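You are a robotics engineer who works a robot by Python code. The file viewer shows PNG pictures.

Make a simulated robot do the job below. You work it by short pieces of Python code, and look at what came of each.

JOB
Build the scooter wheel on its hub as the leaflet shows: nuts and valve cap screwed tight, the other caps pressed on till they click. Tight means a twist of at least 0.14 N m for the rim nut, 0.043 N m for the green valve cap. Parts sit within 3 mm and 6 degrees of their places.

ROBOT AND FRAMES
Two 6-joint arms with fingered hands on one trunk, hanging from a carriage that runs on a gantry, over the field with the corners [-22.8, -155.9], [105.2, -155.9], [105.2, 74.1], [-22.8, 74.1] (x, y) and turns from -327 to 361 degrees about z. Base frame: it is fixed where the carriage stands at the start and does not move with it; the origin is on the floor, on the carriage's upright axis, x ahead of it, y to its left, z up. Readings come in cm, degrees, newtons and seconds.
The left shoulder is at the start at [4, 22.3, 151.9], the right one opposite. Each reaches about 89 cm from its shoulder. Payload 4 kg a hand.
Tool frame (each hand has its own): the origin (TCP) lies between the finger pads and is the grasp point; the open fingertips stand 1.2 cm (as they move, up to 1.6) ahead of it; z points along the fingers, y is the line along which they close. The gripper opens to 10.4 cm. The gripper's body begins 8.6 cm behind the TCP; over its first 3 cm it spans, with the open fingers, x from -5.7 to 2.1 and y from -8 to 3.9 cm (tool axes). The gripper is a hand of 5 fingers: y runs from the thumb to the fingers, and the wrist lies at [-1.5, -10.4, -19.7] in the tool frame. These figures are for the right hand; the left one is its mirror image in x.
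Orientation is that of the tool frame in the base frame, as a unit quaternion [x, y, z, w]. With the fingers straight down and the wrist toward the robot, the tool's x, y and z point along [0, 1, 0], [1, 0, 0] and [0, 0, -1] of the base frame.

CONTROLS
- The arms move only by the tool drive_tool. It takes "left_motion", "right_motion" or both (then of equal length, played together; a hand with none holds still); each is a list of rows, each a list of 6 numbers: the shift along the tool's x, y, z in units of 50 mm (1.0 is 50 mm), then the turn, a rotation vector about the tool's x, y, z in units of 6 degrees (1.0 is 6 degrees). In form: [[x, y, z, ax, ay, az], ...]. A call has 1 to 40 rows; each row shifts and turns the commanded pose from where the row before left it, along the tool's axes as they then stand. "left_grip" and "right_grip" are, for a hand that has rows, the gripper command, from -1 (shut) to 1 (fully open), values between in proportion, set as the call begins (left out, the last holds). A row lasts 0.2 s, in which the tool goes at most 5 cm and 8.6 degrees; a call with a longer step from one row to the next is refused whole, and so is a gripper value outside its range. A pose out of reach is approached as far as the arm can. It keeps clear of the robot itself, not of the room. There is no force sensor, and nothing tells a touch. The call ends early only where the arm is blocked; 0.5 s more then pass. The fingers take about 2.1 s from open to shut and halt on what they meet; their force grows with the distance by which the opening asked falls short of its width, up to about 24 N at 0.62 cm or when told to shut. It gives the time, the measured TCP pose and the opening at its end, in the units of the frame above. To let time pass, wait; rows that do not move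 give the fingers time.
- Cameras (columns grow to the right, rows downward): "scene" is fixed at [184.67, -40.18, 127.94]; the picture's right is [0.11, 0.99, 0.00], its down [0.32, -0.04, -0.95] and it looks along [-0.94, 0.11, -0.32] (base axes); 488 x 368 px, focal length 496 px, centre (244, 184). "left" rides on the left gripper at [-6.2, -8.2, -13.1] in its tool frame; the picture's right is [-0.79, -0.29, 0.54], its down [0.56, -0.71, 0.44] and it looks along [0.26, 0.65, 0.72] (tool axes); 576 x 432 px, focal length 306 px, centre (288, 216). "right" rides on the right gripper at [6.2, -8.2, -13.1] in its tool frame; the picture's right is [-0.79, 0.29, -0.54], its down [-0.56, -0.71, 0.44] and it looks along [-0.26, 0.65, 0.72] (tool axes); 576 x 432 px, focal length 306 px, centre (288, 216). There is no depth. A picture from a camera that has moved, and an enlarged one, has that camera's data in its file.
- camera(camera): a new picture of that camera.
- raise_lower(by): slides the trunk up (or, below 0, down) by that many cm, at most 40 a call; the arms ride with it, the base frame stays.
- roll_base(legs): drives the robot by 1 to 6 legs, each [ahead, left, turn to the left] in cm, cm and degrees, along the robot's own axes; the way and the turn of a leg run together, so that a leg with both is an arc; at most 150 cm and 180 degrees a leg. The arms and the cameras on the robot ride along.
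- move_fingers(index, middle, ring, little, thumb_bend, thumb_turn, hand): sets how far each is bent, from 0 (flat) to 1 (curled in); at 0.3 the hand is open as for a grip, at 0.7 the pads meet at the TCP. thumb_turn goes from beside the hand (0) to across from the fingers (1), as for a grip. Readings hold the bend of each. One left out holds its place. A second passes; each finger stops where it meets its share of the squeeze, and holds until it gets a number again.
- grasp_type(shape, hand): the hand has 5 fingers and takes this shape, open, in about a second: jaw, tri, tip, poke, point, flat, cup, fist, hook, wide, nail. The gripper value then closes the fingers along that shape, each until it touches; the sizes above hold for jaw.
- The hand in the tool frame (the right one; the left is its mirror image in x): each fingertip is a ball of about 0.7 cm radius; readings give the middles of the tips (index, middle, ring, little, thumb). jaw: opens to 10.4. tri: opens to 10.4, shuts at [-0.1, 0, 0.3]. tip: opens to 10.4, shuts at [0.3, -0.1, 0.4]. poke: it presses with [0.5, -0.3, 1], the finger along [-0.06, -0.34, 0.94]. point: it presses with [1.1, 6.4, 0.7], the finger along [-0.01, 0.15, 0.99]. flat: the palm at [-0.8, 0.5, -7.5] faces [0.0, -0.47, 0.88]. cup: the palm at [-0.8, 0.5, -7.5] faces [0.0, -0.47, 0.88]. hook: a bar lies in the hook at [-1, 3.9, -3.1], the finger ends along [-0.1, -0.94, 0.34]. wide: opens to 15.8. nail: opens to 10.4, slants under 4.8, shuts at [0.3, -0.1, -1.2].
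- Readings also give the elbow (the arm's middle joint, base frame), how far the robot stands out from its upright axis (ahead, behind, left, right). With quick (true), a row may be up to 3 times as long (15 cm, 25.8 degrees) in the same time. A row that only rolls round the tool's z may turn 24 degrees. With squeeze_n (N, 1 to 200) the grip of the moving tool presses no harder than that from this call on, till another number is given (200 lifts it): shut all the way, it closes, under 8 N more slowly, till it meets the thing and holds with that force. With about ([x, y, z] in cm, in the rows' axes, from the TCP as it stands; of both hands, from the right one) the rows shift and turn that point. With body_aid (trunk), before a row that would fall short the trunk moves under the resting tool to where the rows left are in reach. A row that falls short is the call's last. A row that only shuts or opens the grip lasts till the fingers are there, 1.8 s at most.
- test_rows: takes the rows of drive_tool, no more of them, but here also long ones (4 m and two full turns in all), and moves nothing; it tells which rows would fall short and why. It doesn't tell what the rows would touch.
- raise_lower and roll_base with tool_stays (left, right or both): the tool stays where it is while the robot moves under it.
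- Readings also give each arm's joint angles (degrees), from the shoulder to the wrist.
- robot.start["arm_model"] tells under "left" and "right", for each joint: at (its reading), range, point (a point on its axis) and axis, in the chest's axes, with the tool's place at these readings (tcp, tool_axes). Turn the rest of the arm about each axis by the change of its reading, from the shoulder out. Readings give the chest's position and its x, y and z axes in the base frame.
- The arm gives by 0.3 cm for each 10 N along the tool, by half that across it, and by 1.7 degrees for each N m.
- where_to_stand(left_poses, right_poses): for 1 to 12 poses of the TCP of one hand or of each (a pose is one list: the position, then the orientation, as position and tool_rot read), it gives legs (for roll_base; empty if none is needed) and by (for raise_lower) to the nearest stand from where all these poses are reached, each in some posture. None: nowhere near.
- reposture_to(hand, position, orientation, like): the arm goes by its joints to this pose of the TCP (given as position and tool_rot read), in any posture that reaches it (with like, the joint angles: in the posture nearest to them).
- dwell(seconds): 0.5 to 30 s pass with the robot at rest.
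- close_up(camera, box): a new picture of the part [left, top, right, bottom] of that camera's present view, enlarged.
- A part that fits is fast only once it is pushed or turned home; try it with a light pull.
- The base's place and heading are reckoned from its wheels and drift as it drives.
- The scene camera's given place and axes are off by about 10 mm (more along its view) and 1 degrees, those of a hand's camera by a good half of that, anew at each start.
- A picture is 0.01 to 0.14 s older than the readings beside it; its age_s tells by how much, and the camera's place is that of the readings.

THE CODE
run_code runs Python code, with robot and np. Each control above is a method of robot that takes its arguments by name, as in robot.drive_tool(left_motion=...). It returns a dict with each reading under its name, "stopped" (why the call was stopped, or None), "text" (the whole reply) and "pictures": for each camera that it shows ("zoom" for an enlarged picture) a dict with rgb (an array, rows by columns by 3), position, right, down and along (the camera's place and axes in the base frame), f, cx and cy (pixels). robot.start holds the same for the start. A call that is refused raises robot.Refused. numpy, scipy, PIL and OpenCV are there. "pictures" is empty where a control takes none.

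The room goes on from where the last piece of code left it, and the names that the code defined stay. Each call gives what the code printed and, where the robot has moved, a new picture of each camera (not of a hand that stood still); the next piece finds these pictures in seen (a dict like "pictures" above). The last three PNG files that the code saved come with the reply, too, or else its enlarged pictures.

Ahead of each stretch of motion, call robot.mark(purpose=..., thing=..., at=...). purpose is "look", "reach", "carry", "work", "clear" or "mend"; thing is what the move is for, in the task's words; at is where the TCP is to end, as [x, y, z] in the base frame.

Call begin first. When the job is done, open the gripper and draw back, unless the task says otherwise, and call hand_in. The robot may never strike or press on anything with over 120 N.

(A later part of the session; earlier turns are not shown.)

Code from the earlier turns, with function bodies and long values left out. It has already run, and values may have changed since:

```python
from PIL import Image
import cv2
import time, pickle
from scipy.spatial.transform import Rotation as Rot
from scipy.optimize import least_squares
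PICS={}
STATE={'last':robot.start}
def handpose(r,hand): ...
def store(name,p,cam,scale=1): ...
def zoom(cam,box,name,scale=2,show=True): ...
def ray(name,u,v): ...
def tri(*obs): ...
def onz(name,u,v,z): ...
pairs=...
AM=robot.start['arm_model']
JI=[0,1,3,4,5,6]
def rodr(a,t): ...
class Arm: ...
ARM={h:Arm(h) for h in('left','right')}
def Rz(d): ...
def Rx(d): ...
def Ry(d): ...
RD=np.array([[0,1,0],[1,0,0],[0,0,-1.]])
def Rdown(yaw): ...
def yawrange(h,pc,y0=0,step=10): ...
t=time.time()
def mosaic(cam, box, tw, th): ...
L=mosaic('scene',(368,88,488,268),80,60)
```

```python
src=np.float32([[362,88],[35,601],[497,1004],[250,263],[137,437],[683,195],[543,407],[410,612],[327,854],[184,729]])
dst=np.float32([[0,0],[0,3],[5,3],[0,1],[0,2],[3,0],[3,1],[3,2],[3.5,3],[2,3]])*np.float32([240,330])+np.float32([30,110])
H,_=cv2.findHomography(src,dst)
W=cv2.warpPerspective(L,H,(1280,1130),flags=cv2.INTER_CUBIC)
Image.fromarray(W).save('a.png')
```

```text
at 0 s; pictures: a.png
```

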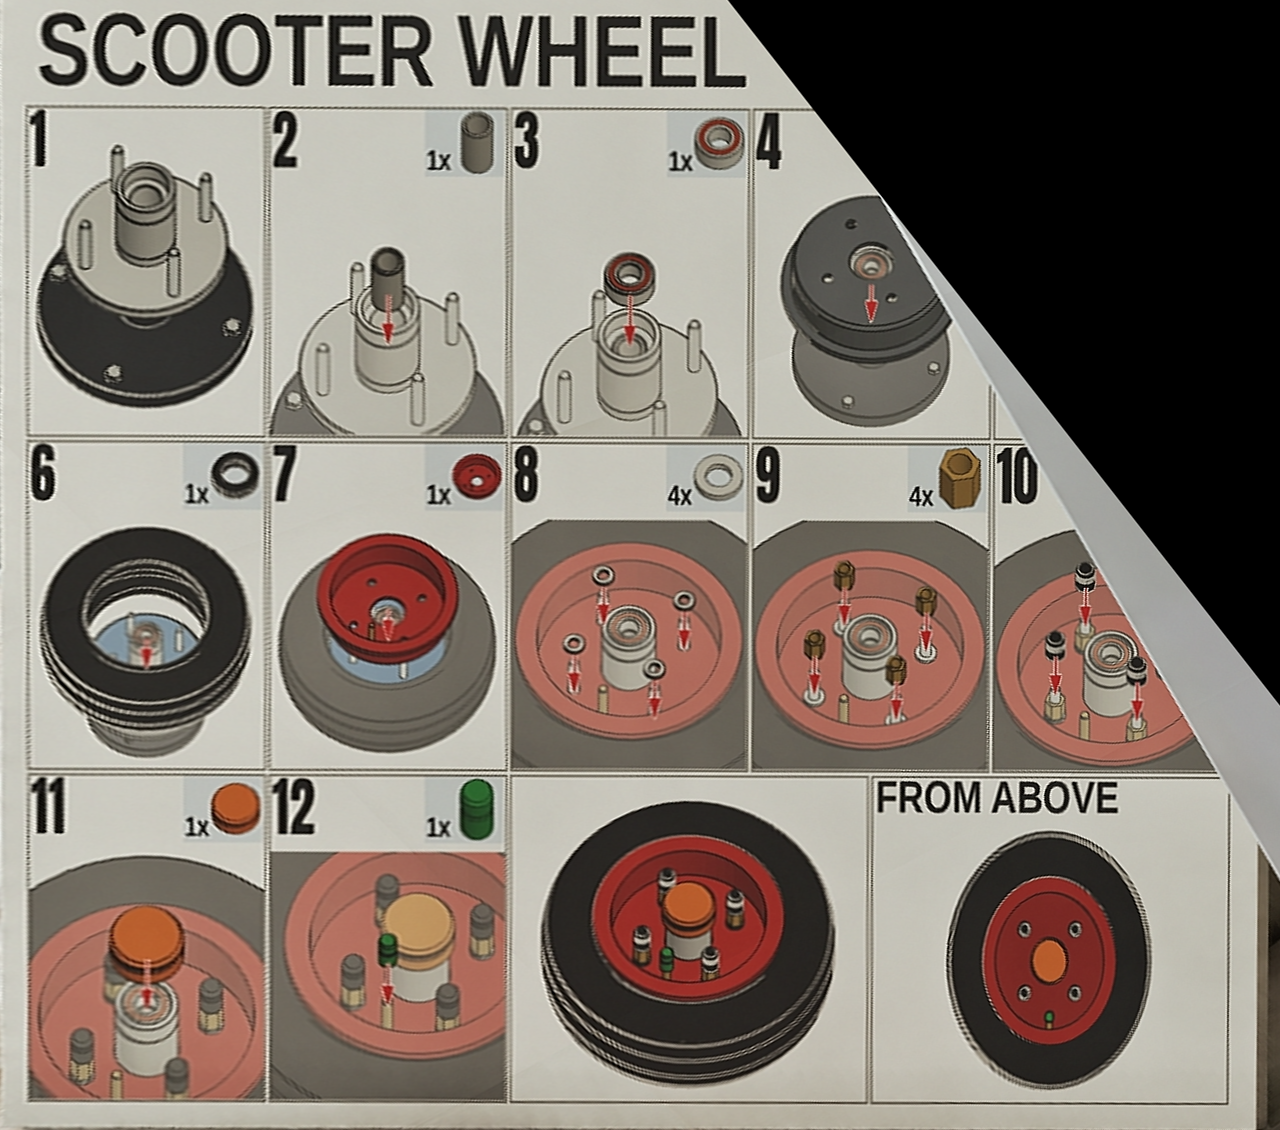

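```python
CAL={'scene':np.zeros(6),'right':np.zeros(6),'left':np.zeros(6)}  # cam-frame offsets: xyz cm, rotvec deg
def campose(p,cal=None):
    cal=CAL[p['cam']] if cal is None else cal
    R=np.c_[p['right'],p['down'],p['along']]
    u,_,vt=np.linalg.svd(R); R=u@vt
    c=np.array(p['position'])+R@cal[:3]
    R=R@Rot.from_rotvec(np.radians(cal[3:])).as_matrix()
    return c,R
def ray(name,u,v):
    p=PICS[name]; s=p['scale']; c,R=campose(p)
    d=R@np.array([(u/s-p['cx'])/p['f'],(v/s-p['cy'])/p['f'],1])
    return c, d/np.linalg.norm(d)
def proj(name,X,cal=None):
    p=PICS[name]; s=p['scale']; c,R=campose(p,cal)
    Y=(np.atleast_2d(X)-c)@R
    o=np.c_[(p['f']*Y[:,0]/Y[:,2]+p['cx'])*s,(p['f']*Y[:,1]/Y[:,2]+p['cy'])*s]
    return o if np.ndim(X)>1 else o[0]
keys=list(pairs)
def res(x):
    cs,cr=x[:6],x[6:12]; P=x[12:].reshape(-1,3); r=[]
    for k,X in zip(keys,P):
        for n,u,v in pairs[k]:
            r+=list((proj(n,X,cs if n[0]=='s' else cr)-[u,v])/2.0)
    D=dict(zip(keys,P))
    for g in(['studA','studB','studC','studD'],['nut1','nut2'],['cap1','cap2','cap3']):
        z=np.array([D[k][2] for k in g]); r+=list((z-z.mean())/0.03)
    r+=list(cs[:3]/np.array([.6,.6,1.2]))+list(cs[3:]/.6)+list(cr[:3]/.35)+list(cr[3:]/.35)
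    return np.array(r)
x0=np.r_[np.zeros(12),np.array([tri(*pairs[k])[0] for k in keys]).ravel()]
s=least_squares(res,x0); print(s.x[:12],np.sqrt(np.mean(s.fun**2)))
CAL['scene']=s.x[:6];CAL['right']=s.x[6:12]
PT=dict(zip(keys,s.x[12:].reshape(-1,3)))
for k in keys: print(k,PT[k],tri(*pairs[k])[1])
def circ(c,r,n=(0,0,1),N=90):
    n=np.array(n,float);n/=np.linalg.norm(n); a=np.cross(n,[0,1,0]) if abs(n[1])<.9 else np.cross(n,[1,0,0]);a/=np.linalg.norm(a);b=np.cross(n,a)
    t=np.linspace(0,2*np.pi,N)
    return np.array(c)+r*(np.outer(np.cos(t),a)+np.outer(np.sin(t),b))
def fitcirc(obs,x0,fix={},n=(0,0,1)):
    # obs: list of (name,[(u,v)..]); x0=[x,y,z,r]
    free=[i for i in range(4) if i not in fix]
    def full(p):
        x=np.array(x0,float); x[free]=p
        for i,v in fix.items(): x[i]=v
        return x
    def rs(p):
        x=full(p); r=[]
        for nm,pts in obs:
            C=proj(nm,circ(x[:3],x[3],n,361))
            for q in pts:
                i=min(np.argmin(((C-q)**2).sum(1)),359); t=C[i+1]-C[i]; t/=np.linalg.norm(t)
                d=np.array(q)-C[i]; r.append(t[0]*d[1]-t[1]*d[0])
        return r
    s=least_squares(rs,np.array(x0,float)[free],diff_step=None,x_scale=1.0)
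    return full(s.x),round(float(np.sqrt(np.mean(s.fun**2))),2)
print('flange top',fitcirc([('s1',[(360,182),(697,173),(530,229),(430,219),(630,213),(400,143),(660,137)]),('r1',[(303,380),(500,216),(400,240),(810,450),(590,612),(420,560),(740,580),(740,320)])],[66,-31,88.5,5.8]))
print('boss top',fitcirc([('s1',[(464,62),(587,58),(526,42),(526,77)]),('r1',[(513,300),(595,241),(704,325),(620,390)])],[66,-31,92,1.9]))
print('bore',fitcirc([('r1',[(534,305),(600,252),(688,322),(620,375)])],[66,-31,92,1.5],{2:PT['hubtop'][2]}))
print('base top',fitcirc([('s1',[(315,310),(530,378),(400,365),(680,355),(420,240),(640,238)]),('r1',[(192,480),(230,365),(270,645),(560,765),(824,540),(740,705)])],[66,-31,83.7,7.5]))
print('red top out',fitcirc([('s2',[(209,330),(729,355),(480,436),(430,248),(300,405),(640,283)]),('r3',[(110,8),(641,330),(420,466),(300,40),(540,180),(100,375)])],[80,-5,86,8.2]))
print('red top in',fitcirc([('s2',[(259,330),(679,350),(480,415),(450,264)]),('r3',[(140,52),(579,325),(400,421),(300,85),(100,325)])],[80,-5,86,6.8]))
print('blue',fitcirc([('s2',[(383,565),(600,485),(680,696),(480,655),(880,610)]),('r3',[(490,20),(919,195),(830,247),(600,170),(830,55)])],[98,-5,85,7]))
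print('blue hole',fitcirc([('s2',[(552,580),(702,588),(625,552),(630,615)]),('r3',[(653,78),(781,118),(695,54),(745,143)])],[98,-5,85,2]))
print('red hole',fitcirc([('s2',[(400,395),(526,398),(460,375)]),('r3',[(218,282),(392,318),(275,246),(335,354)])],[80,-5,83,2]))
```

```text
[-0.11 -0.11 -0.21  0.02 -0.63  0.84 -0.05 -0.    0.02  0.04 -0.01  0.06] 0.3317758088532159
hubtop [ 65.73 -31.74  92.57] [0.0, 0.0]
studA [ 68.91 -28.51  91.57] [0.0, 0.0]
studB [ 62.46 -28.54  91.57] [0.0, 0.0]
studC [ 62.47 -35.    91.57] [0.01, 0.01]
studD [ 68.88 -34.98  91.56] [0.0, 0.0]
nut1 [ 71.05 -44.37  84.15] [0.01, 0.01]
nut2 [ 79.78 -26.82  84.16] [0.01, 0.01]
nut3 [ 87.52 -28.05  85.15] [0.0, 0.0]
nut4 [ 93.3  -47.02  83.8 ] [0.02, 0.02]
cap1 [ 72.57 -22.24  84.3 ] [0.01, 0.01]
cap2 [ 80.45 -31.89  84.29] [0.02, 0.02]
cap3 [ 77.39 -41.48  84.29] [0.05, 0.05]
cap4 [ 86.62 -37.74  85.23] [0.03, 0.03]
spacer [ 90.29 -32.71  86.59] [0.02, 0.02]
orange [ 65.89 -22.09  84.81] [0.02, 0.02]
bolt1 [ 65.75 -38.16  84.34] [0.01, 0.01]
washer1 [ 63.4  -34.69  84.08] [0.07, 0.07]
washer2 [ 90.4  -41.68  84.11] [0.0, 0.0]
valve [85.18 -6.24 86.37] [0.01, 0.01]
green [107.11  -6.11  84.33] [0.04, 0.04]
bluec [97.62 -6.37 84.99] [0.04, 0.04]
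redc [79.54 -5.61 83.4 ] [0.03, 0.03]
flange top (array([ 65.69, -31.78,  88.55,   5.61]), 2.55)
boss top (array([ 65.71, -31.78,  92.55,   2.03]), 0.65)
bore (array([ 65.75, -31.79,  92.57,   1.65]), 0.42)
base top (array([ 65.77, -31.74,  84.02,   7.4 ]), 1.48)
red top out (array([79.55, -5.58, 85.55,  8.54]), 2.3)
red top in (array([79.46, -5.56, 85.52,  6.91]), 2.33)
blue (array([97.56, -6.38, 84.93,  6.9 ]), 1.96)
blue hole (array([97.64, -6.41, 84.99,  2.1 ]), 0.74)
red hole (array([79.59, -5.6 , 83.3 ,  2.1 ]), 0.67)
at 0 s; pictures: none, as the robot has not moved
```

```python
zoom('right',[160,0,304,108],'r4')
zoom('right',[204,104,300,176],'r5')
zoom('scene',[158,222,208,260],'s5')
```

```text
at 0 s; pictures: r4.png, r5.png, s5.png
```

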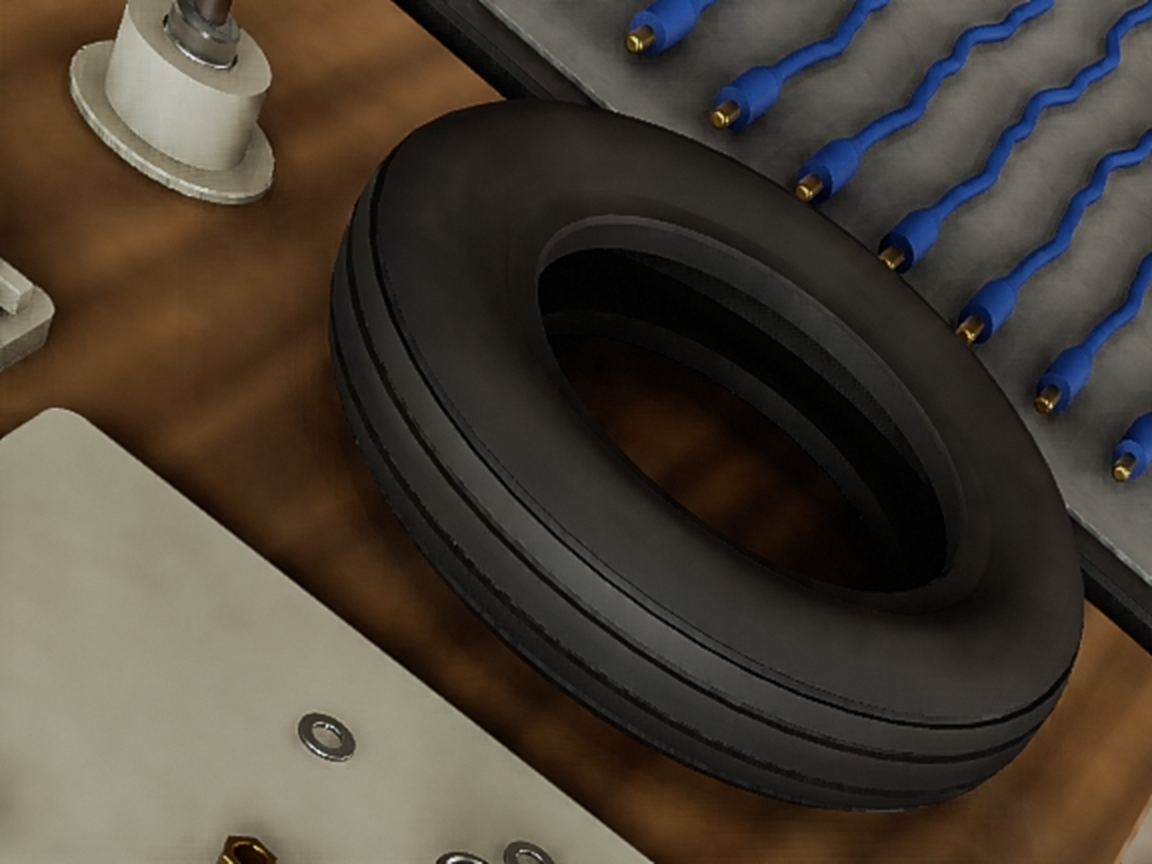

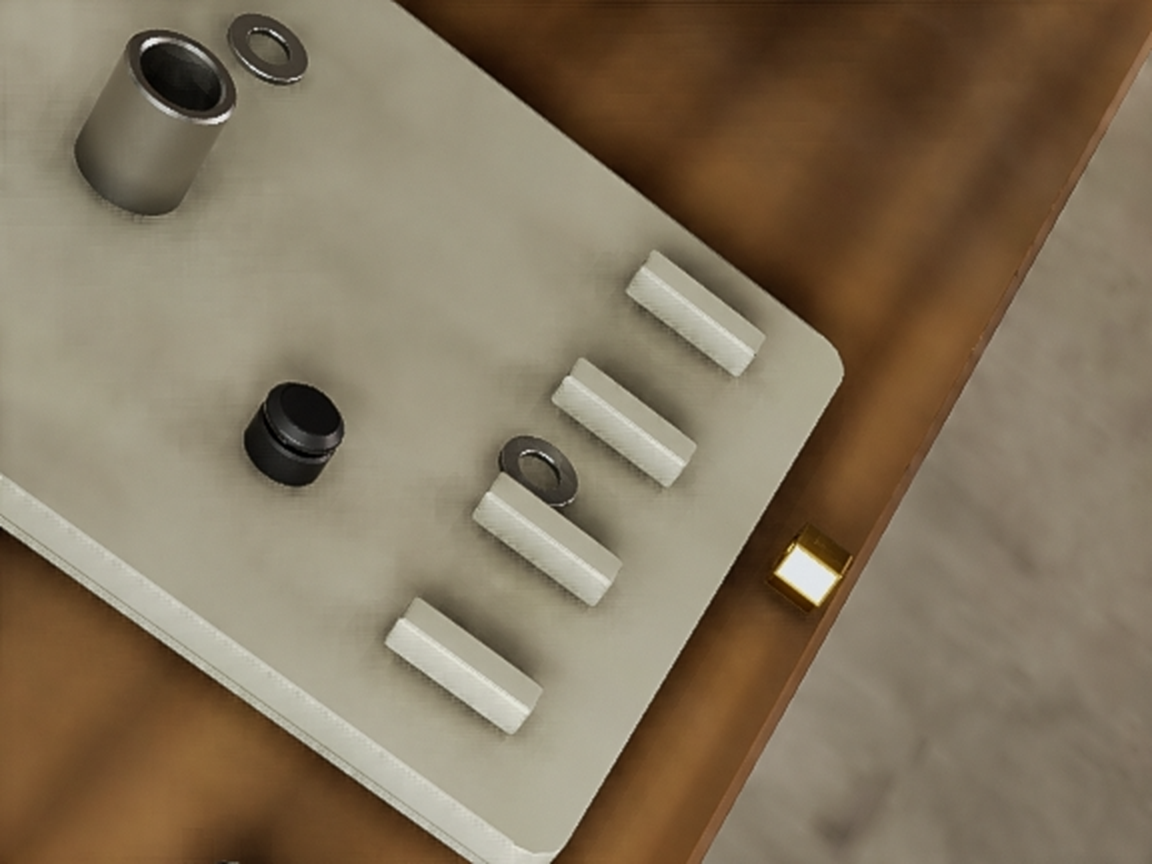

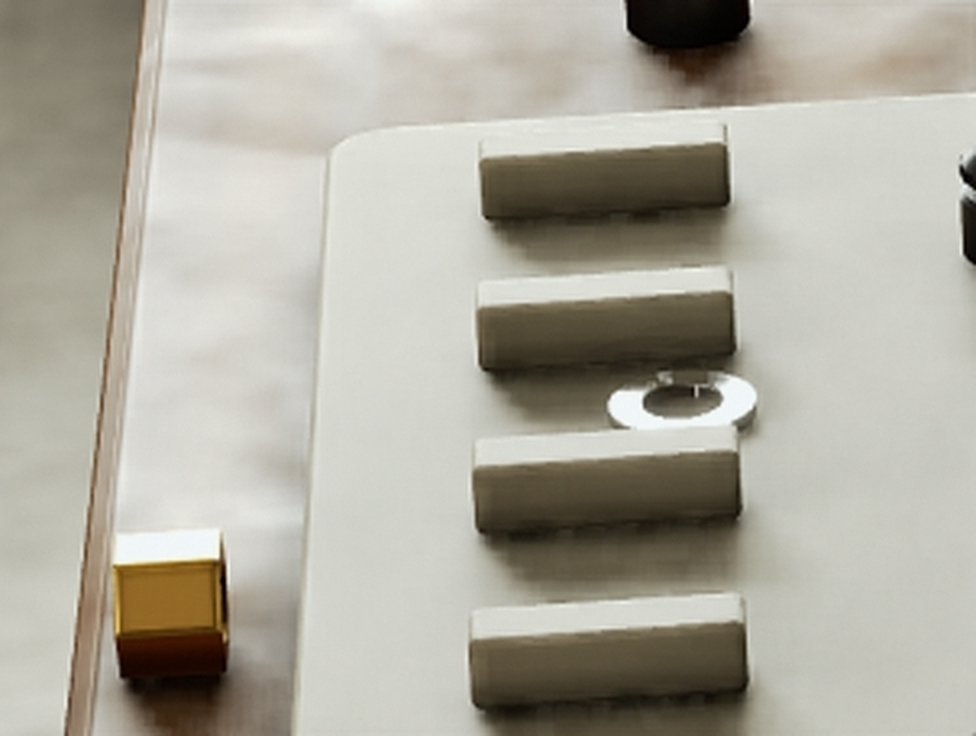

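```python
print('tyre bead top',fitcirc([('s4',[(243,320),(718,320),(480,200),(490,443),(320,404),(640,411)]),('r4',[(538,280),(610,215),(949,540),(890,592),(680,505),(790,290)])],[111,-30,88,7]))
print('tyre groove top',fitcirc([('s4',[(480,556),(200,487),(760,503),(90,380),(875,380)]),('r4',[(385,160),(375,220),(470,440),(640,610),(960,723),(1065,678)])],[111,-30,88,13]))
print('tyre groove mid',fitcirc([('s4',[(480,600),(200,527),(760,545)]),('r4',[(352,260),(450,470),(640,655),(920,762),(1040,728)])],[111,-30,86,13]))
print('tyre groove low',fitcirc([('s4',[(480,645),(200,568),(760,586)]),('r4',[(340,340),(440,510),(640,700),(880,792)])],[111,-30,84,13]))
def P(n,u,v,z): return onz(n,u,v,z)
print('washer3',P('r2',581,333,84.1),'washer4',P('r2',744,435,84.1),'w2',P('r5',538,470,84.1))
print('washer',fitcirc([('r5',[(227,35),(250,14),(307,62),(285,83),(243,65)])],[93,-33,84.1,.7],{2:84.12}))
print('spacer',fitcirc([('r5',[(127,55),(160,30),(236,97),(205,124)])],[90.3,-32.7,86.6,.9],{2:86.6}))
print('cap',fitcirc([('r5',[(245,445),(290,486),(325,465)])],[86.6,-37.7,84,.6],{2:84.0}))
for a,b in [((480,140),(412,598)),((726,122),(412,598))]: pass
print('ribs',[P('r5',*q,84.6) for q in[(412,598),(398,620),(542,691),(528,712),(501,473),(487,494),(620,566),(580,358),(566,378),(696,450),(652,251),(765,339)]])
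print('rib h',tri(('s5',726,143),('r5',412,598)),tri(('s5',730,205),('r5',400,620)))
print('tray corners',[P('r2',*q,84.0) for q in[(370,68),(62,262),(1055,603),(880,868)]])
print('table edge',P('r5',700,840,83),P('r5',1140,45,83))
print('nut4',P('r5',810,575,83.8))
print('bearing',P('r2',226,398,84.6),P('r3',837,590,84.6))
print('wrench socket',tri(('s3',513,500),('r4',201,42)),'stand base',fitcirc([('s3',[(374,580),(636,605),(520,662)]),('r4',[(70,70),(273,170),(230,195)])],[117,-8,83.3,2.8]))
print('handle', [P('s3',*q,z) for q,z in [((480,78),95),((610,218),95)]])
zoom('scene',[282,165,354,205],'s6')
zoom('right',[0,80,96,152],'r6')
zoom('scene',[230,195,300,240],'s7')
```

```text
tyre bead top (array([115.68, -29.68,  88.46,   7.65]), 3.14)
tyre groove top (array([115.76, -29.78,  88.12,  12.77]), 3.05)
tyre groove mid (array([115.78, -29.85,  87.  ,  13.08]), 3.93)
tyre groove low (array([115.86, -29.78,  85.53,  12.99]), 4.69)
washer3 [ 94.42 -26.94  84.1 ] washer4 [ 95.44 -33.14  84.1 ] w2 [ 90.42 -41.7   84.1 ]
washer (array([ 61.21, -33.58,  84.12,  34.02]), 17.63)
spacer (array([ 90.22, -32.78,  86.6 ,   1.02]), 0.5)
cap (array([ 86.82, -37.87,  84.  ,   0.77]), 0.0)
ribs [array([ 85.09, -41.12,  84.6 ]), array([ 84.43, -41.13,  84.6 ]), array([ 85.14, -43.89,  84.6 ]), array([ 84.49, -43.88,  84.6 ]), array([ 89.16, -41.16,  84.6 ]), array([ 88.47, -41.17,  84.6 ]), array([ 89.07, -43.88,  84.6 ]), array([ 93.16, -41.16,  84.6 ]), array([ 92.43, -41.16,  84.6 ]), array([ 93.08, -43.93,  84.6 ]), array([ 97.13, -41.14,  84.6 ]), array([ 97.13, -43.92,  84.6 ])]
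rib h (array([ 84.97, -41.1 ,  84.72]), [0.02, 0.02]) (array([ 85.07, -41.12,  84.  ]), [0.05, 0.05])
tray corners [array([ 99.  , -15.97,  84.  ]), array([ 82.63, -15.82,  84.  ]), array([ 99.03, -45.68,  84.  ]), array([ 82.03, -45.2 ,  84.  ])]
table edge [ 86.09 -47.93  83.  ] [117.25 -47.87  83.  ]
nut4 [ 93.12 -47.15  83.8 ]
bearing [ 81.46 -21.73  84.6 ] [ 81.41 -21.77  84.6 ]
wrench socket (array([115.16, -10.36,  85.93]), [0.01, 0.01]) stand base (array([115.07, -10.35,  83.3 ,   3.16]), 1.31)
handle [array([109.92,  -9.89,  95.  ]), array([118.26,  -9.93,  95.  ])]
at 0 s; pictures: s6.png, r6.png, s7.png
```

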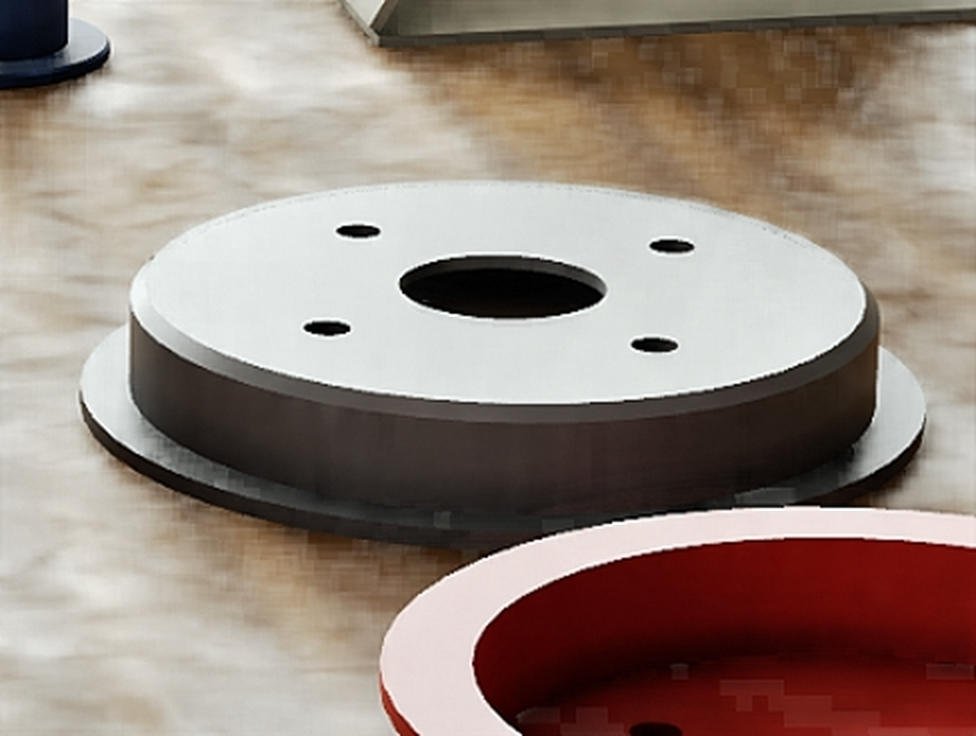

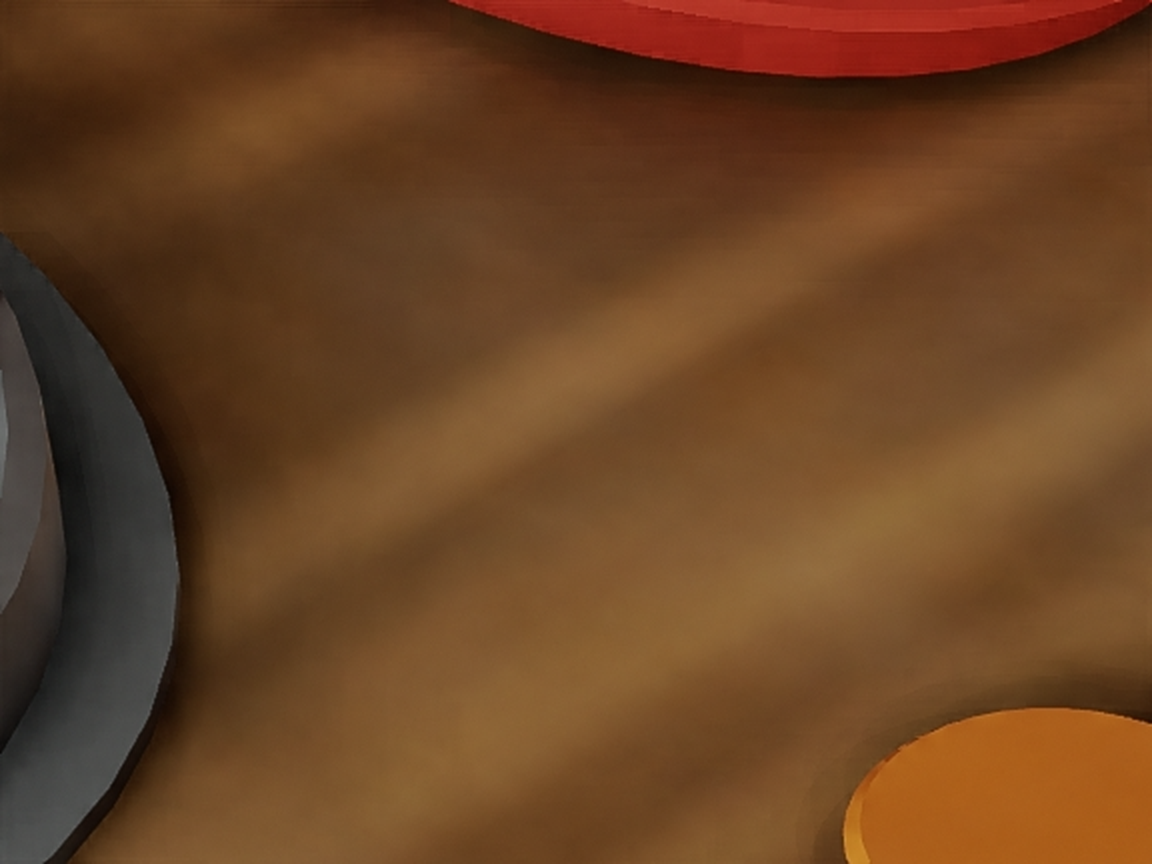

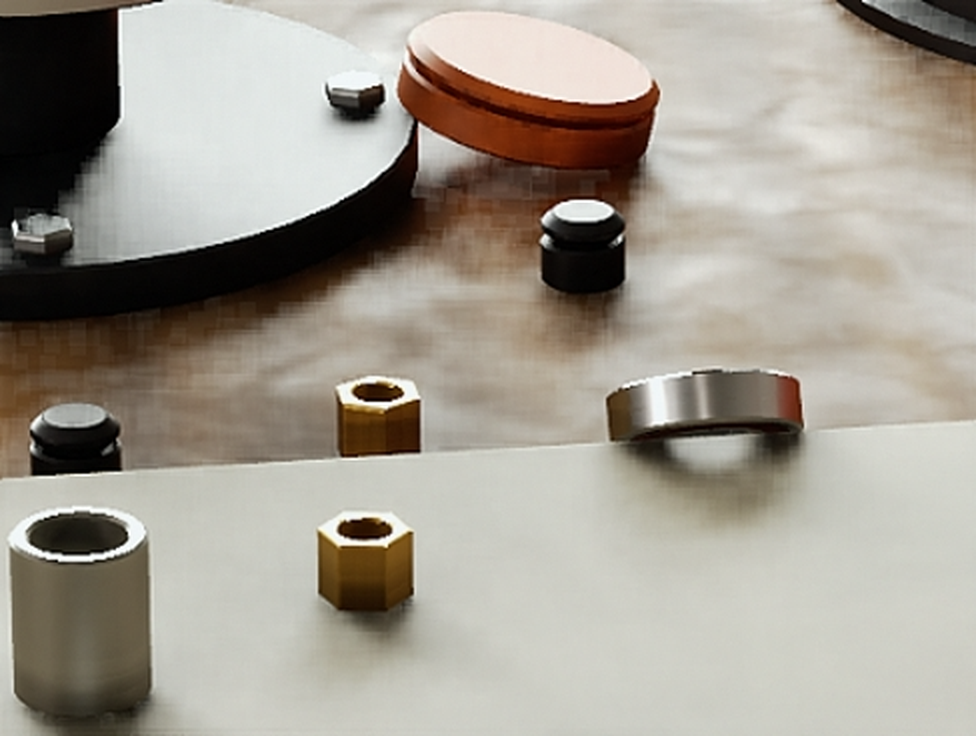

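```python
print('grey flange',fitcirc([('s6',[(80,390),(926,412),(100,343),(905,365),(200,477),(850,482)]),('r6',[(20,255),(130,400),(178,570),(160,700),(90,820)])],[61,-5,83.3,8.5]))
print('grey top',fitcirc([('s6',[(147,290),(866,305),(500,403),(500,182),(300,378),(720,383)])],[61,-5,85.6,7.2],{2:85.55}))
print('grey hole',fitcirc([('s6',[(399,285),(608,290),(503,254),(503,320)])],[61,-5,85.6,2],{2:85.55}))
hs=np.array([P('s6',*q,85.55) for q in[(357,231),(671,246),(654,345),(326,328)]]);print(hs,hs.mean(0),np.degrees(np.arctan2(*(hs-hs.mean(0))[:,1::-1].T)),np.linalg.norm(hs-hs.mean(0),axis=1))
print('hole w',np.linalg.norm(P('s6',304,328,85.55)-P('s6',350,328,85.55)))
hs=np.array([P('r3',*q,84.98) for q in[(571,59),(692,11),(851,137),(744,190)]]);print('blue',hs,hs.mean(0),np.degrees(np.arctan2(*(hs-hs.mean(0))[:,1::-1].T)),np.linalg.norm(hs-hs.mean(0),axis=1))
hs=np.array([P('r3',*q,83.3) for q in[(106,249),(306,195),(488,345)]]);c=(hs[0]+hs[2])/2;print('red',hs,c,np.degrees(np.arctan2(*(hs-c)[:,1::-1].T)))
def fitcirc6(obs,c0,r0,n0=(0,0),fixr=False):
    def rs(p):
        r=[]; n=[p[3],p[4],1]; rad=r0 if fixr else p[5]
        for nm,pts in obs:
            C=proj(nm,circ(p[:3],rad,n,361))
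            for q in pts:
                i=min(np.argmin(((C-q)**2).sum(1)),359); t=C[i+1]-C[i]; t/=np.linalg.norm(t)
                d=np.array(q)-C[i]; r.append(t[0]*d[1]-t[1]*d[0])
        return r+[(p[5]-r0)*.01]
    s=least_squares(rs,np.r_[c0,n0,r0]); n=np.array([s.x[3],s.x[4],1]);n/=np.linalg.norm(n)
    return s.x[:3],n,round(s.x[5],3),round(float(np.degrees(np.arccos(n[2]))),1),round(float(np.sqrt(np.mean(s.fun**2))),2)
print('orange',fitcirc6([('s7',[(408,40),(470,12),(655,78),(590,106),(480,85),(570,25)]),('r1',[(76,240),(170,186),(283,255),(200,314),(120,298),(240,200)])],[66,-22,84.8],2.2,(0,.2)))
print('bearing',fitcirc6([('s7',[(607,400),(700,371),(802,385),(650,379),(760,371)]),('r2',[(168,398),(222,345),(281,402),(230,452),(185,358),(268,438)])],[81.4,-21.7,84.6],1.6,(-.35,0)))
print('blue rails',[P('r3',*q,84.75) for q in[(828,272),(840,263),(940,212),(950,205),(480,25)]], 'rest corners',[P('r3',*q,84) for q in[(815,310),(963,222),(425,15)]])
print('nut AF',np.linalg.norm(P('s7',318,530,85.15)-P('s7',414,530,85.15)),'cap D',np.linalg.norm(P('s7',541,260,83.4)-P('s7',626,260,83.4)))
print('washer D',np.linalg.norm(P('s5',608,405,84.1)-P('s5',757,402,84.1)),np.linalg.norm(P('s5',642,402,84.1)-P('s5',722,400,84.1)))
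print('stud D',np.linalg.norm(P('s1',623,150,90.3)-P('s1',644,150,90.3)))
print('green D',np.linalg.norm(P('r3',843,40,84.3)-P('r3',878,48,84.3)),'valve D',np.linalg.norm(P('s2',488,390,86)-P('s2',512,390,86)))
print('leaflet corners',P('s2',640,222,83),P('s3',970,352,83))
```

```text
grey flange (array([57.39, -6.66, 83.47,  8.6 ]), 3.16)
grey top (array([57.08, -6.5 , 85.55,  7.27]), 1.52)
grey hole (array([57.08, -6.49, 85.55,  2.12]), 0.87)
[[ 52.91  -8.56  85.55]
 [ 54.97  -2.4   85.55]
 [ 61.22  -4.49  85.55]
 [ 59.14 -10.65  85.55]] [57.06 -6.53 85.55] [-153.85  116.89   26.07  -63.21] [4.63 4.63 4.63 4.62]
hole w 0.9187908346929898
blue [[ 94.29  -3.17  84.98]
 [100.84  -3.14  84.98]
 [100.84  -9.63  84.98]
 [ 94.39  -9.6   84.98]] [97.59 -6.39 84.98] [ 135.71   44.97  -45.03 -134.87] [4.61 4.59 4.59 4.53]
red [[76.71 -2.05 83.3 ]
 [83.13 -2.75 83.3 ]
 [82.45 -9.17 83.3 ]] [79.58 -5.61 83.3 ] [128.89  38.86 -51.11]
orange (array([ 65.94, -22.1 ,  84.79]), array([0.05, 0.18, 0.98]), np.float64(2.2), 10.5, 3.4)
bearing (array([ 81.49, -21.69,  84.53]), array([-0.23, -0.05,  0.97]), np.float64(1.609), 13.3, 2.37)
blue rails [array([ 93.9 , -13.25,  84.75]), array([ 94.73, -13.19,  84.75]), array([100.93, -13.42,  84.75]), array([101.69, -13.39,  84.75]), array([93.05, -0.84, 84.75])] rest corners [array([ 92.68, -13.71,  84.  ]), array([102.39, -13.74,  84.  ]), array([92.62,  0.73, 84.  ])]
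nut AF 1.4780215532103722 cap D 1.495244685804605
washer D 1.5966321230744958 0.8569482856839866
stud D 0.6910634782153959
green D 1.3875906800297777 valve D 0.7602364944637298
leaflet corners [62.43  6.79 83.  ] [104.12   7.63  83.  ]
at 0 s; pictures: none, as the robot has not moved
```

```python
HUB=np.array([65.71,-31.77])
items={'spacer':(90.25,-32.75,86.5),'bearing':(81.5,-21.7,84.3),'hub':(65.7,-31.8,94),'hubhi':(65.7,-31.8,100),'studC':(62.5,-35,92),'studB':(62.5,-28.5,92),'orange':(65.9,-22.1,84.3),'cap1':(72.6,-22.2,84),'nut1':(71,-44.4,84),'w4':(95.4,-33.1,84.3),'w2':(90.4,-41.7,84.3),'w3':(94.4,-26.9,84.3),'tray':(92,-20,85)}
for b in[(44,0,152),(44,4,148),(48,4,150),(42,6,146)]:
    print(b,{k:yawrange('right',np.array(v)-np.array(b)) for k,v in items.items()})
store('l0',robot.start['pictures']['left'],'left')
print([onz('l0',*q,83) for q in[(343,68),(527,228),(475,171),(368,83),(270,55),(540,425)]])
store('sc0',robot.start['pictures']['scene'],'scene')
c,d=ray('sc0',433,91.5); print('leaflet top', c+d*(62.4-c[0])/d[0])
print('other job',[onz('sc0',*q,83) for q in[(183,178),(265,174),(281,163),(310,160),(356,158)]])
```

```text
(44, 0, 152) {'spacer': [-120, 80], 'bearing': [-150, 170], 'hub': [-140, 130], 'hubhi': [-130, 130], 'studC': [-150, 150], 'studB': [-160, 140], 'orange': [-160, 170], 'cap1': [-160, 170], 'nut1': [-180, 150], 'w4': [-80, 50], 'w2': [-100, 40], 'w3': [-80, 60], 'tray': [-90, 90]}
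(44, 4, 148) {'spacer': [-140, 100], 'bearing': [-160, 170], 'hub': [-130, 140], 'hubhi': [-120, 20], 'studC': [-140, 150], 'studB': [-140, 140], 'orange': [-170, 150], 'cap1': [-170, 170], 'nut1': [-180, 150], 'w4': [-100, 60], 'w2': [-120, 50], 'w3': [-110, 80], 'tray': [-120, 110]}
(48, 4, 150) {'spacer': [-160, 110], 'bearing': [-160, 170], 'hub': [-140, 140], 'hubhi': [-120, 0], 'studC': [-150, 160], 'studB': [-150, 140], 'orange': [-170, 170], 'cap1': [-170, 170], 'nut1': [-180, 150], 'w4': [-110, 70], 'w2': [-130, 60], 'w3': [-120, 90], 'tray': [-140, 120]}
(42, 6, 146) {'spacer': [-140, 90], 'bearing': [-160, 170], 'hub': [-120, 140], 'hubhi': None, 'studC': [-130, 150], 'studB': [-130, 140], 'orange': [-160, 140], 'cap1': [-170, 140], 'nut1': [-180, 150], 'w4': [-100, 50], 'w2': [-110, 50], 'w3': [-100, 70], 'tray': [-120, 100]}
[array([103.68,  27.51,  83.  ]), array([62.45, 26.35, 83.  ]), array([70.74, 25.64, 83.  ]), array([95.55, 26.49, 83.  ]), array([128.15,  36.95,  83.  ]), array([49.16, 36.04, 83.  ])]
leaflet top [ 62.4   21.26 109.44]
other job [array([ 42.01, -44.27,  83.  ]), array([ 42.  , -19.42,  83.  ]), array([ 30.91, -12.5 ,  83.  ]), array([28.96, -2.37, 83.  ]), array([29.12, 13.32, 83.  ])]
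at 0 s; pictures: none, as the robot has not moved
```

```python
from scipy.spatial.transform import Slerp
OFF={0:np.zeros(4)}; BASEP={0:np.zeros(2)}; STATE['stand']=0   # dx,dy,dz,dtheta(deg) of true world vs reckoned
def R2W(p,R,st=None,off=None):
    st=STATE['stand'] if st is None else st
    o=OFF[st] if off is None else off; b=np.r_[BASEP[st],0]; Q=Rz(o[3])
    return Q@(p-b)+b+o[:3],Q@R
def W2R(p,R=np.eye(3)):
    st=STATE['stand'];o=OFF[st]; b=np.r_[BASEP[st],0]; Q=Rz(o[3]).T
    return Q@(np.array(p)-b-o[:3])+b,Q@R
CMD={h:handpose(robot.start,h) for h in('left','right')}   # commanded, reckoned frame
LOG=[]
def upd(r):
    STATE['last']=r; LOG.append({k:v for k,v in r.items() if k not in('pictures','text')})
    if r.get('stopped'): print('STOPPED:',r['stopped'])
    return r
def sync(h=None):
    for k in([h] if h else['left','right']): CMD[k]=handpose(STATE['last'],k)
def meas(h): return R2W(*handpose(STATE['last'],h))
def cmd(h): return R2W(*CMD[h])
def ang(R): return np.degrees(np.linalg.norm(Rot.from_matrix(R).as_rotvec()))
def dense(p0,R0,wps,blend=3.0,wmax=7.5):
    # wps: list of (p,R,v)   v cm/row for the leg that leads to it
    Ps=[np.array(p0,float)]+[np.array(w[0],float) for w in wps]; Rs=[R0]
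    for w in wps: Rs.append(Rs[-1] if w[1] is None else w[1])
    V=[w[2] if len(w)>2 else 4.0 for w in wps]
    def at(i,t):
        rv=Rot.from_matrix(Rs[i].T@Rs[i+1]).as_rotvec()
        return Ps[i]+(Ps[i+1]-Ps[i])*t, Rs[i]@Rot.from_rotvec(rv*t).as_matrix()
    def mix(a,b,t):
        return a[0]+(b[0]-a[0])*t, a[1]@Rot.from_rotvec(Rot.from_matrix(a[1].T@b[1]).as_rotvec()*t).as_matrix()
    n=len(wps); Ls=[max(np.linalg.norm(Ps[i+1]-Ps[i]),ang(Rs[i].T@Rs[i+1])*.2,1e-6) for i in range(n)]
    bl=blend if np.ndim(blend) else [blend]*n
    out=[]
    for i in range(n):
        t0=min(.5,bl[i-1]/Ls[i]) if i>0 else 0; t1=1-min(.5,bl[i]/Ls[i]) if i<n-1 else 1
        for t in np.linspace(t0,t1,25): out.append((*at(i,t),V[i]))
        if i<n-1:
            a=at(i,t1);c=at(i,1);b=at(i+1,min(.5,bl[i]/Ls[i+1]))
            for t in np.linspace(0,1,17)[1:-1]: out.append((*mix(mix(a,c,t),mix(c,b,t),t),V[i]+(V[i+1]-V[i])*t))
    o=[out[0]];ds=[]
    for q in out[1:]:
        d=max(np.linalg.norm(q[0]-o[-1][0]),ang(o[-1][1].T@q[1])*4.0/wmax)
        if d>1e-7:o.append(q);ds.append(d)
    if not ds: return [o[0],o[0]],np.array([0,1.])
    v=np.array([q[2] for q in o],float);ds=np.array(ds);acc=1.5
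    v[0]=min(v[0],.4);v[-1]=min(v[-1],.25)
    for i in range(len(ds)): v[i+1]=min(v[i+1],np.sqrt(v[i]**2+2*acc*ds[i]))
    for i in range(len(ds)-1,-1,-1): v[i]=min(v[i],np.sqrt(v[i+1]**2+2*acc*ds[i]))
    T=np.r_[0,np.cumsum(2*ds/(v[1:]+v[:-1]))]
    return o,T
def sample(o,T,N):
    res=[]
    for t in np.linspace(0,T[-1],N+1)[1:]:
        i=min(np.searchsorted(T,t,side='right')-1,len(T)-2); f=min(1,(t-T[i])/(T[i+1]-T[i]))
        res.append((o[i][0]+(o[i+1][0]-o[i][0])*f,o[i][1]@Rot.from_rotvec(Rot.from_matrix(o[i][1].T@o[i+1][1]).as_rotvec()*f).as_matrix()))
    return res
def torows(p,R,poses):
    rows=[]
    for q,S in poses:
        rows.append([float(round(x,5)) for x in np.r_[R.T@(q-p)/5,np.degrees(Rot.from_matrix(R.T@S).as_rotvec())/6]]); p,R=q,S
    return rows
def chestW():
    r=STATE['last']; return R2W(np.array(r['chest position']),np.array(r['chest axes']).T)
def ikcheck(h,poses,chest=None,q0=None):
    c,C=chestW() if chest is None else chest
    q=np.array(STATE['last'][h+'_joint angles'])[JI] if q0 is None else q0; a=ARM[h]; Q=[];worst=0;jump=0
    for p,R in poses:
        q2,e=a.ik(C.T@(p-c),C.T@R,q,30); worst=max(worst,e); jump=max(jump,np.abs(q2-q).max()); q=q2;Q.append(q)
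    Q=np.array(Q); mar=np.minimum(Q-a.rng[:,0],a.rng[:,1]-Q).min(0)
    return dict(err=round(worst,2),jump=round(jump,1),margin=mar.round(0),q=q.round(0))
def play(P,grip={},squeeze=None,dry=False,force=False):
    # P: hand -> list of world poses (equal length)
    for h in P:
        k=ikcheck(h,P[h])
        if dry or k['err']>.1: print(h,len(P[h]),k)
        if k['err']>.1 and not(dry or force): raise RuntimeError('IK fails')
    if dry: return
    N=len(next(iter(P.values()))); nch=int(np.ceil(N/40)); ed=np.linspace(0,N,nch+1).astype(int)
    for a,b in zip(ed[:-1],ed[1:]):
        kw={}
        for h in P:
            kw[h+'_motion']=torows(*cmd(h),P[h][a:b])
            if a==0 and grip.get(h) is not None: kw[h+'_grip']=float(np.clip(grip[h],-1,1))
        if squeeze and a==0: kw['squeeze_n']=squeeze
        r=upd(robot.drive_tool(**kw))
        if r['stopped']:
            print(r['text']); 
            for h in P: sync(h)
            raise RuntimeError('stopped')
        for h in P: CMD[h]=W2R(*P[h][b-1])
    return r
def go(left=None,right=None,lg=None,rg=None,blend=3.0,squeeze=None,dry=False,minrows=1,hold=0,force=False):
    D={h:dense(*cmd(h),w,blend) for h,w in(('left',left),('right',right)) if w is not None}
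    N=max(minrows,max(int(np.ceil(T[-1])) for o,T in D.values()))
    P={h:sample(o,T,N) for h,(o,T) in D.items()}
    for h in P: P[h]+=[P[h][-1]]*hold
    return play(P,{'left':lg,'right':rg},squeeze,dry,force)
def G(w,full=10.4): return 2*w/full-1
def grip(h,g,squeeze=None,rows=1):
    kw={h+'_motion':[[0]*6]*rows,h+'_grip':float(g)}
    if squeeze: kw['squeeze_n']=squeeze
    return upd(robot.drive_tool(**kw))
def st(h='right'):
    r=STATE['last'];p,R=meas(h);q,S=cmd(h)
    print(h,'t',r['clock'],'pos',p,'err',p-q,'roterr',np.degrees(Rot.from_matrix(R@S.T).as_rotvec()),'w',r[h+'_grip_width'],'bend',r[h+'_bend'],'\n  tips',r[h+'_fingertips'],'q',r[h+'_joint angles'])
def mark(purpose,thing,at): robot.mark(purpose=purpose,thing=thing,at=[float(round(x,1)) for x in W2R(at)[0]])
def roll(legs,**kw):
    r=upd(robot.roll_base(legs=legs,**kw))
    old=STATE['stand']; s=old+1; b=np.array(r['robot x, y, heading'][:2])
    pw,_=R2W(np.r_[b,0],np.eye(3),old)
    BASEP[s]=b; OFF[s]=np.r_[pw-np.r_[b,0],OFF[old][3]]; STATE['stand']=s
    sync(); print('base',r['robot x, y, heading'],'chest',r['chest position'])
    return r
mark('reach','spacer',[89,-46.4,118])
r=roll([[44,0,0]])
print(r['text'])
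```

```text
base [43.44, 0.26, 0.5] chest [43.19, 0.04, 151.91]
clock: 2.7
left_position: [102.09, 43.18, 103.99]
left_tool_rot: [0.704, 0.71, -0.001, -0.001]
left_grip_width: 10.4
left_shape: jaw
left_bend: [0.3, 0.3, 0.3, 0.3, 0.3, 0.98]
left_fingertips: [[-1.03, 5.79, 0.28], [1.02, 5.84, 0.31], [3.09, 5.89, 0.02], [5.45, 5.4, -1.77], [-0.04, -5.91, 0.21]]
left_joint angles: [21.2, 20.0, 0.0, 75.4, 22.2, -60.6, -5.7]
left_elbow: [61.66, 34.47, 122.83]
right_position: [88.6, -45.88, 118.06]
right_tool_rot: [0.703, 0.711, 0.001, 0.0]
right_grip_width: 10.39
right_shape: jaw
right_bend: [0.3, 0.3, 0.3, 0.3, 0.3, 0.98]
right_fingertips: [[1.11, 5.82, 0.33], [-1.01, 5.88, 0.41], [-3.13, 5.97, 0.0], [-5.52, 5.53, -1.81], [0.03, -5.88, 0.17]]
right_joint angles: [-19.4, 72.7, 0.0, 119.8, 43.6, -50.1, 38.1]
right_elbow: [47.12, -54.84, 141.49]
trunk travel left (down, up): [-69.2, 10.8]
robot x, y, heading: [43.44, 0.26, 0.5]
stands out: [66.8, 9.4, 48.7, 62.8]
chest position: [43.19, 0.04, 151.91]
chest axes: [[1.0, 0.0083, -0.0003], [-0.0083, 1.0, 0.0], [0.0003, 0.0, 1.0]]
at 3 s; pictures: scene, right, left
```

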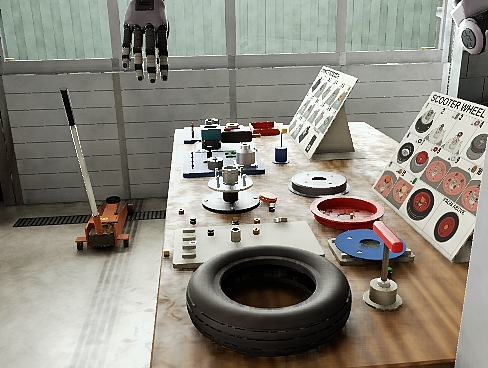

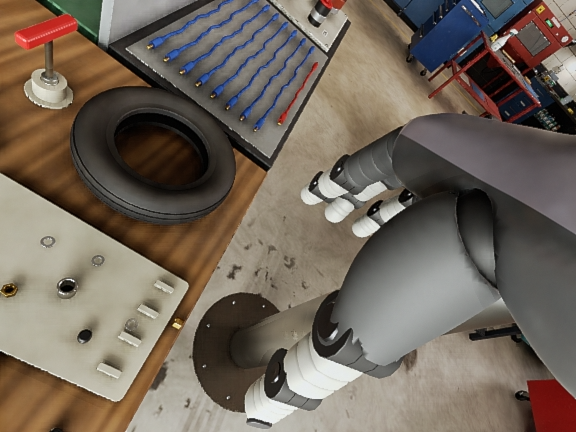

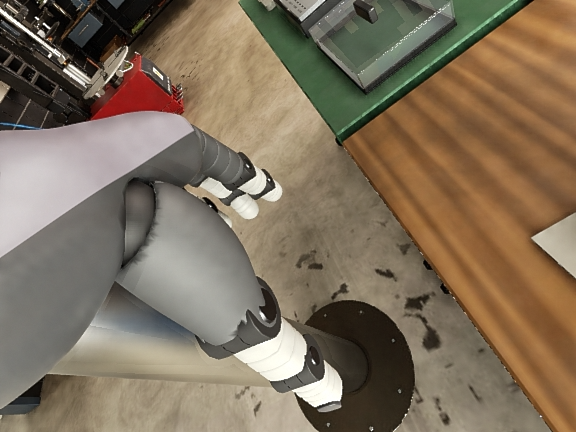

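```python
def mountR(h):
    R=np.array([[-0.7891,0.2889,-0.5421],[-0.5586,-0.7046,0.4375],[-0.2556,0.6481,0.7174]]).T if h=='right' else np.array([[-0.7891,-0.2889,0.5421],[0.5586,-0.7046,0.4375],[0.2556,0.6481,0.7174]]).T
    u,_,vt=np.linalg.svd(R); return u@vt
def relcam(p,hp):
    R=np.c_[p['right'],p['down'],p['along']]
    return hp[1].T@(p['position']-hp[0]), np.degrees(Rot.from_matrix(mountR(p['cam']).T@hp[1].T@R).as_rotvec())
for n in PICS: PICS[n]['stand']=0
def store(name,p,cam,scale=1):
    d=dict(p); d['cam']=cam; d['scale']=scale; d['stand']=STATE['stand']; d['clock']=STATE['last']['clock']
    if cam!='scene': d['hand']=handpose(STATE['last'],cam)
    PICS[name]=d
    return d
store('R1',seen['right'],'right');store('L1',seen['left'],'left')
zoom('right',[0,220,200,370],'a1')
zoom('right',[96,266,228,365],'a2',show=False)
zoom('right',[0,0,160,120],'a3')
zoom('scene',[110,0,230,90],'h1')
for n in['r1','r2','l0','R1','a1','a2','L1']: print(n,PICS[n]['position'],*relcam(PICS[n],PICS[n]['hand']))
```

```text
r1 [ 36.68 -40.28 131.17] [  6.12  -8.34 -13.19] [ 0.  0. -0.]
r2 [ 36.68 -40.28 131.17] [  6.12  -8.34 -13.19] [ 0.  0. -0.]
l0 [ 50.89  36.29 117.16] [ -6.2   -8.41 -13.3 ] [-0.08 -0.09  0.11]
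R1 [ 80.29 -39.87 131.05] [  6.12  -8.22 -12.99] [-0.3   0.1  -0.03]
a1 [ 80.29 -39.87 131.05] [  6.12  -8.22 -12.99] [-0.3   0.1  -0.03]
a2 [ 80.29 -39.87 131.05] [  6.12  -8.22 -12.99] [-0.3   0.1  -0.03]
L1 [ 93.82  36.89 116.97] [ -6.22  -8.36 -12.96] [ 0.   -0.09  0.03]
at 3 s; pictures: a1.png, a3.png, h1.png
```

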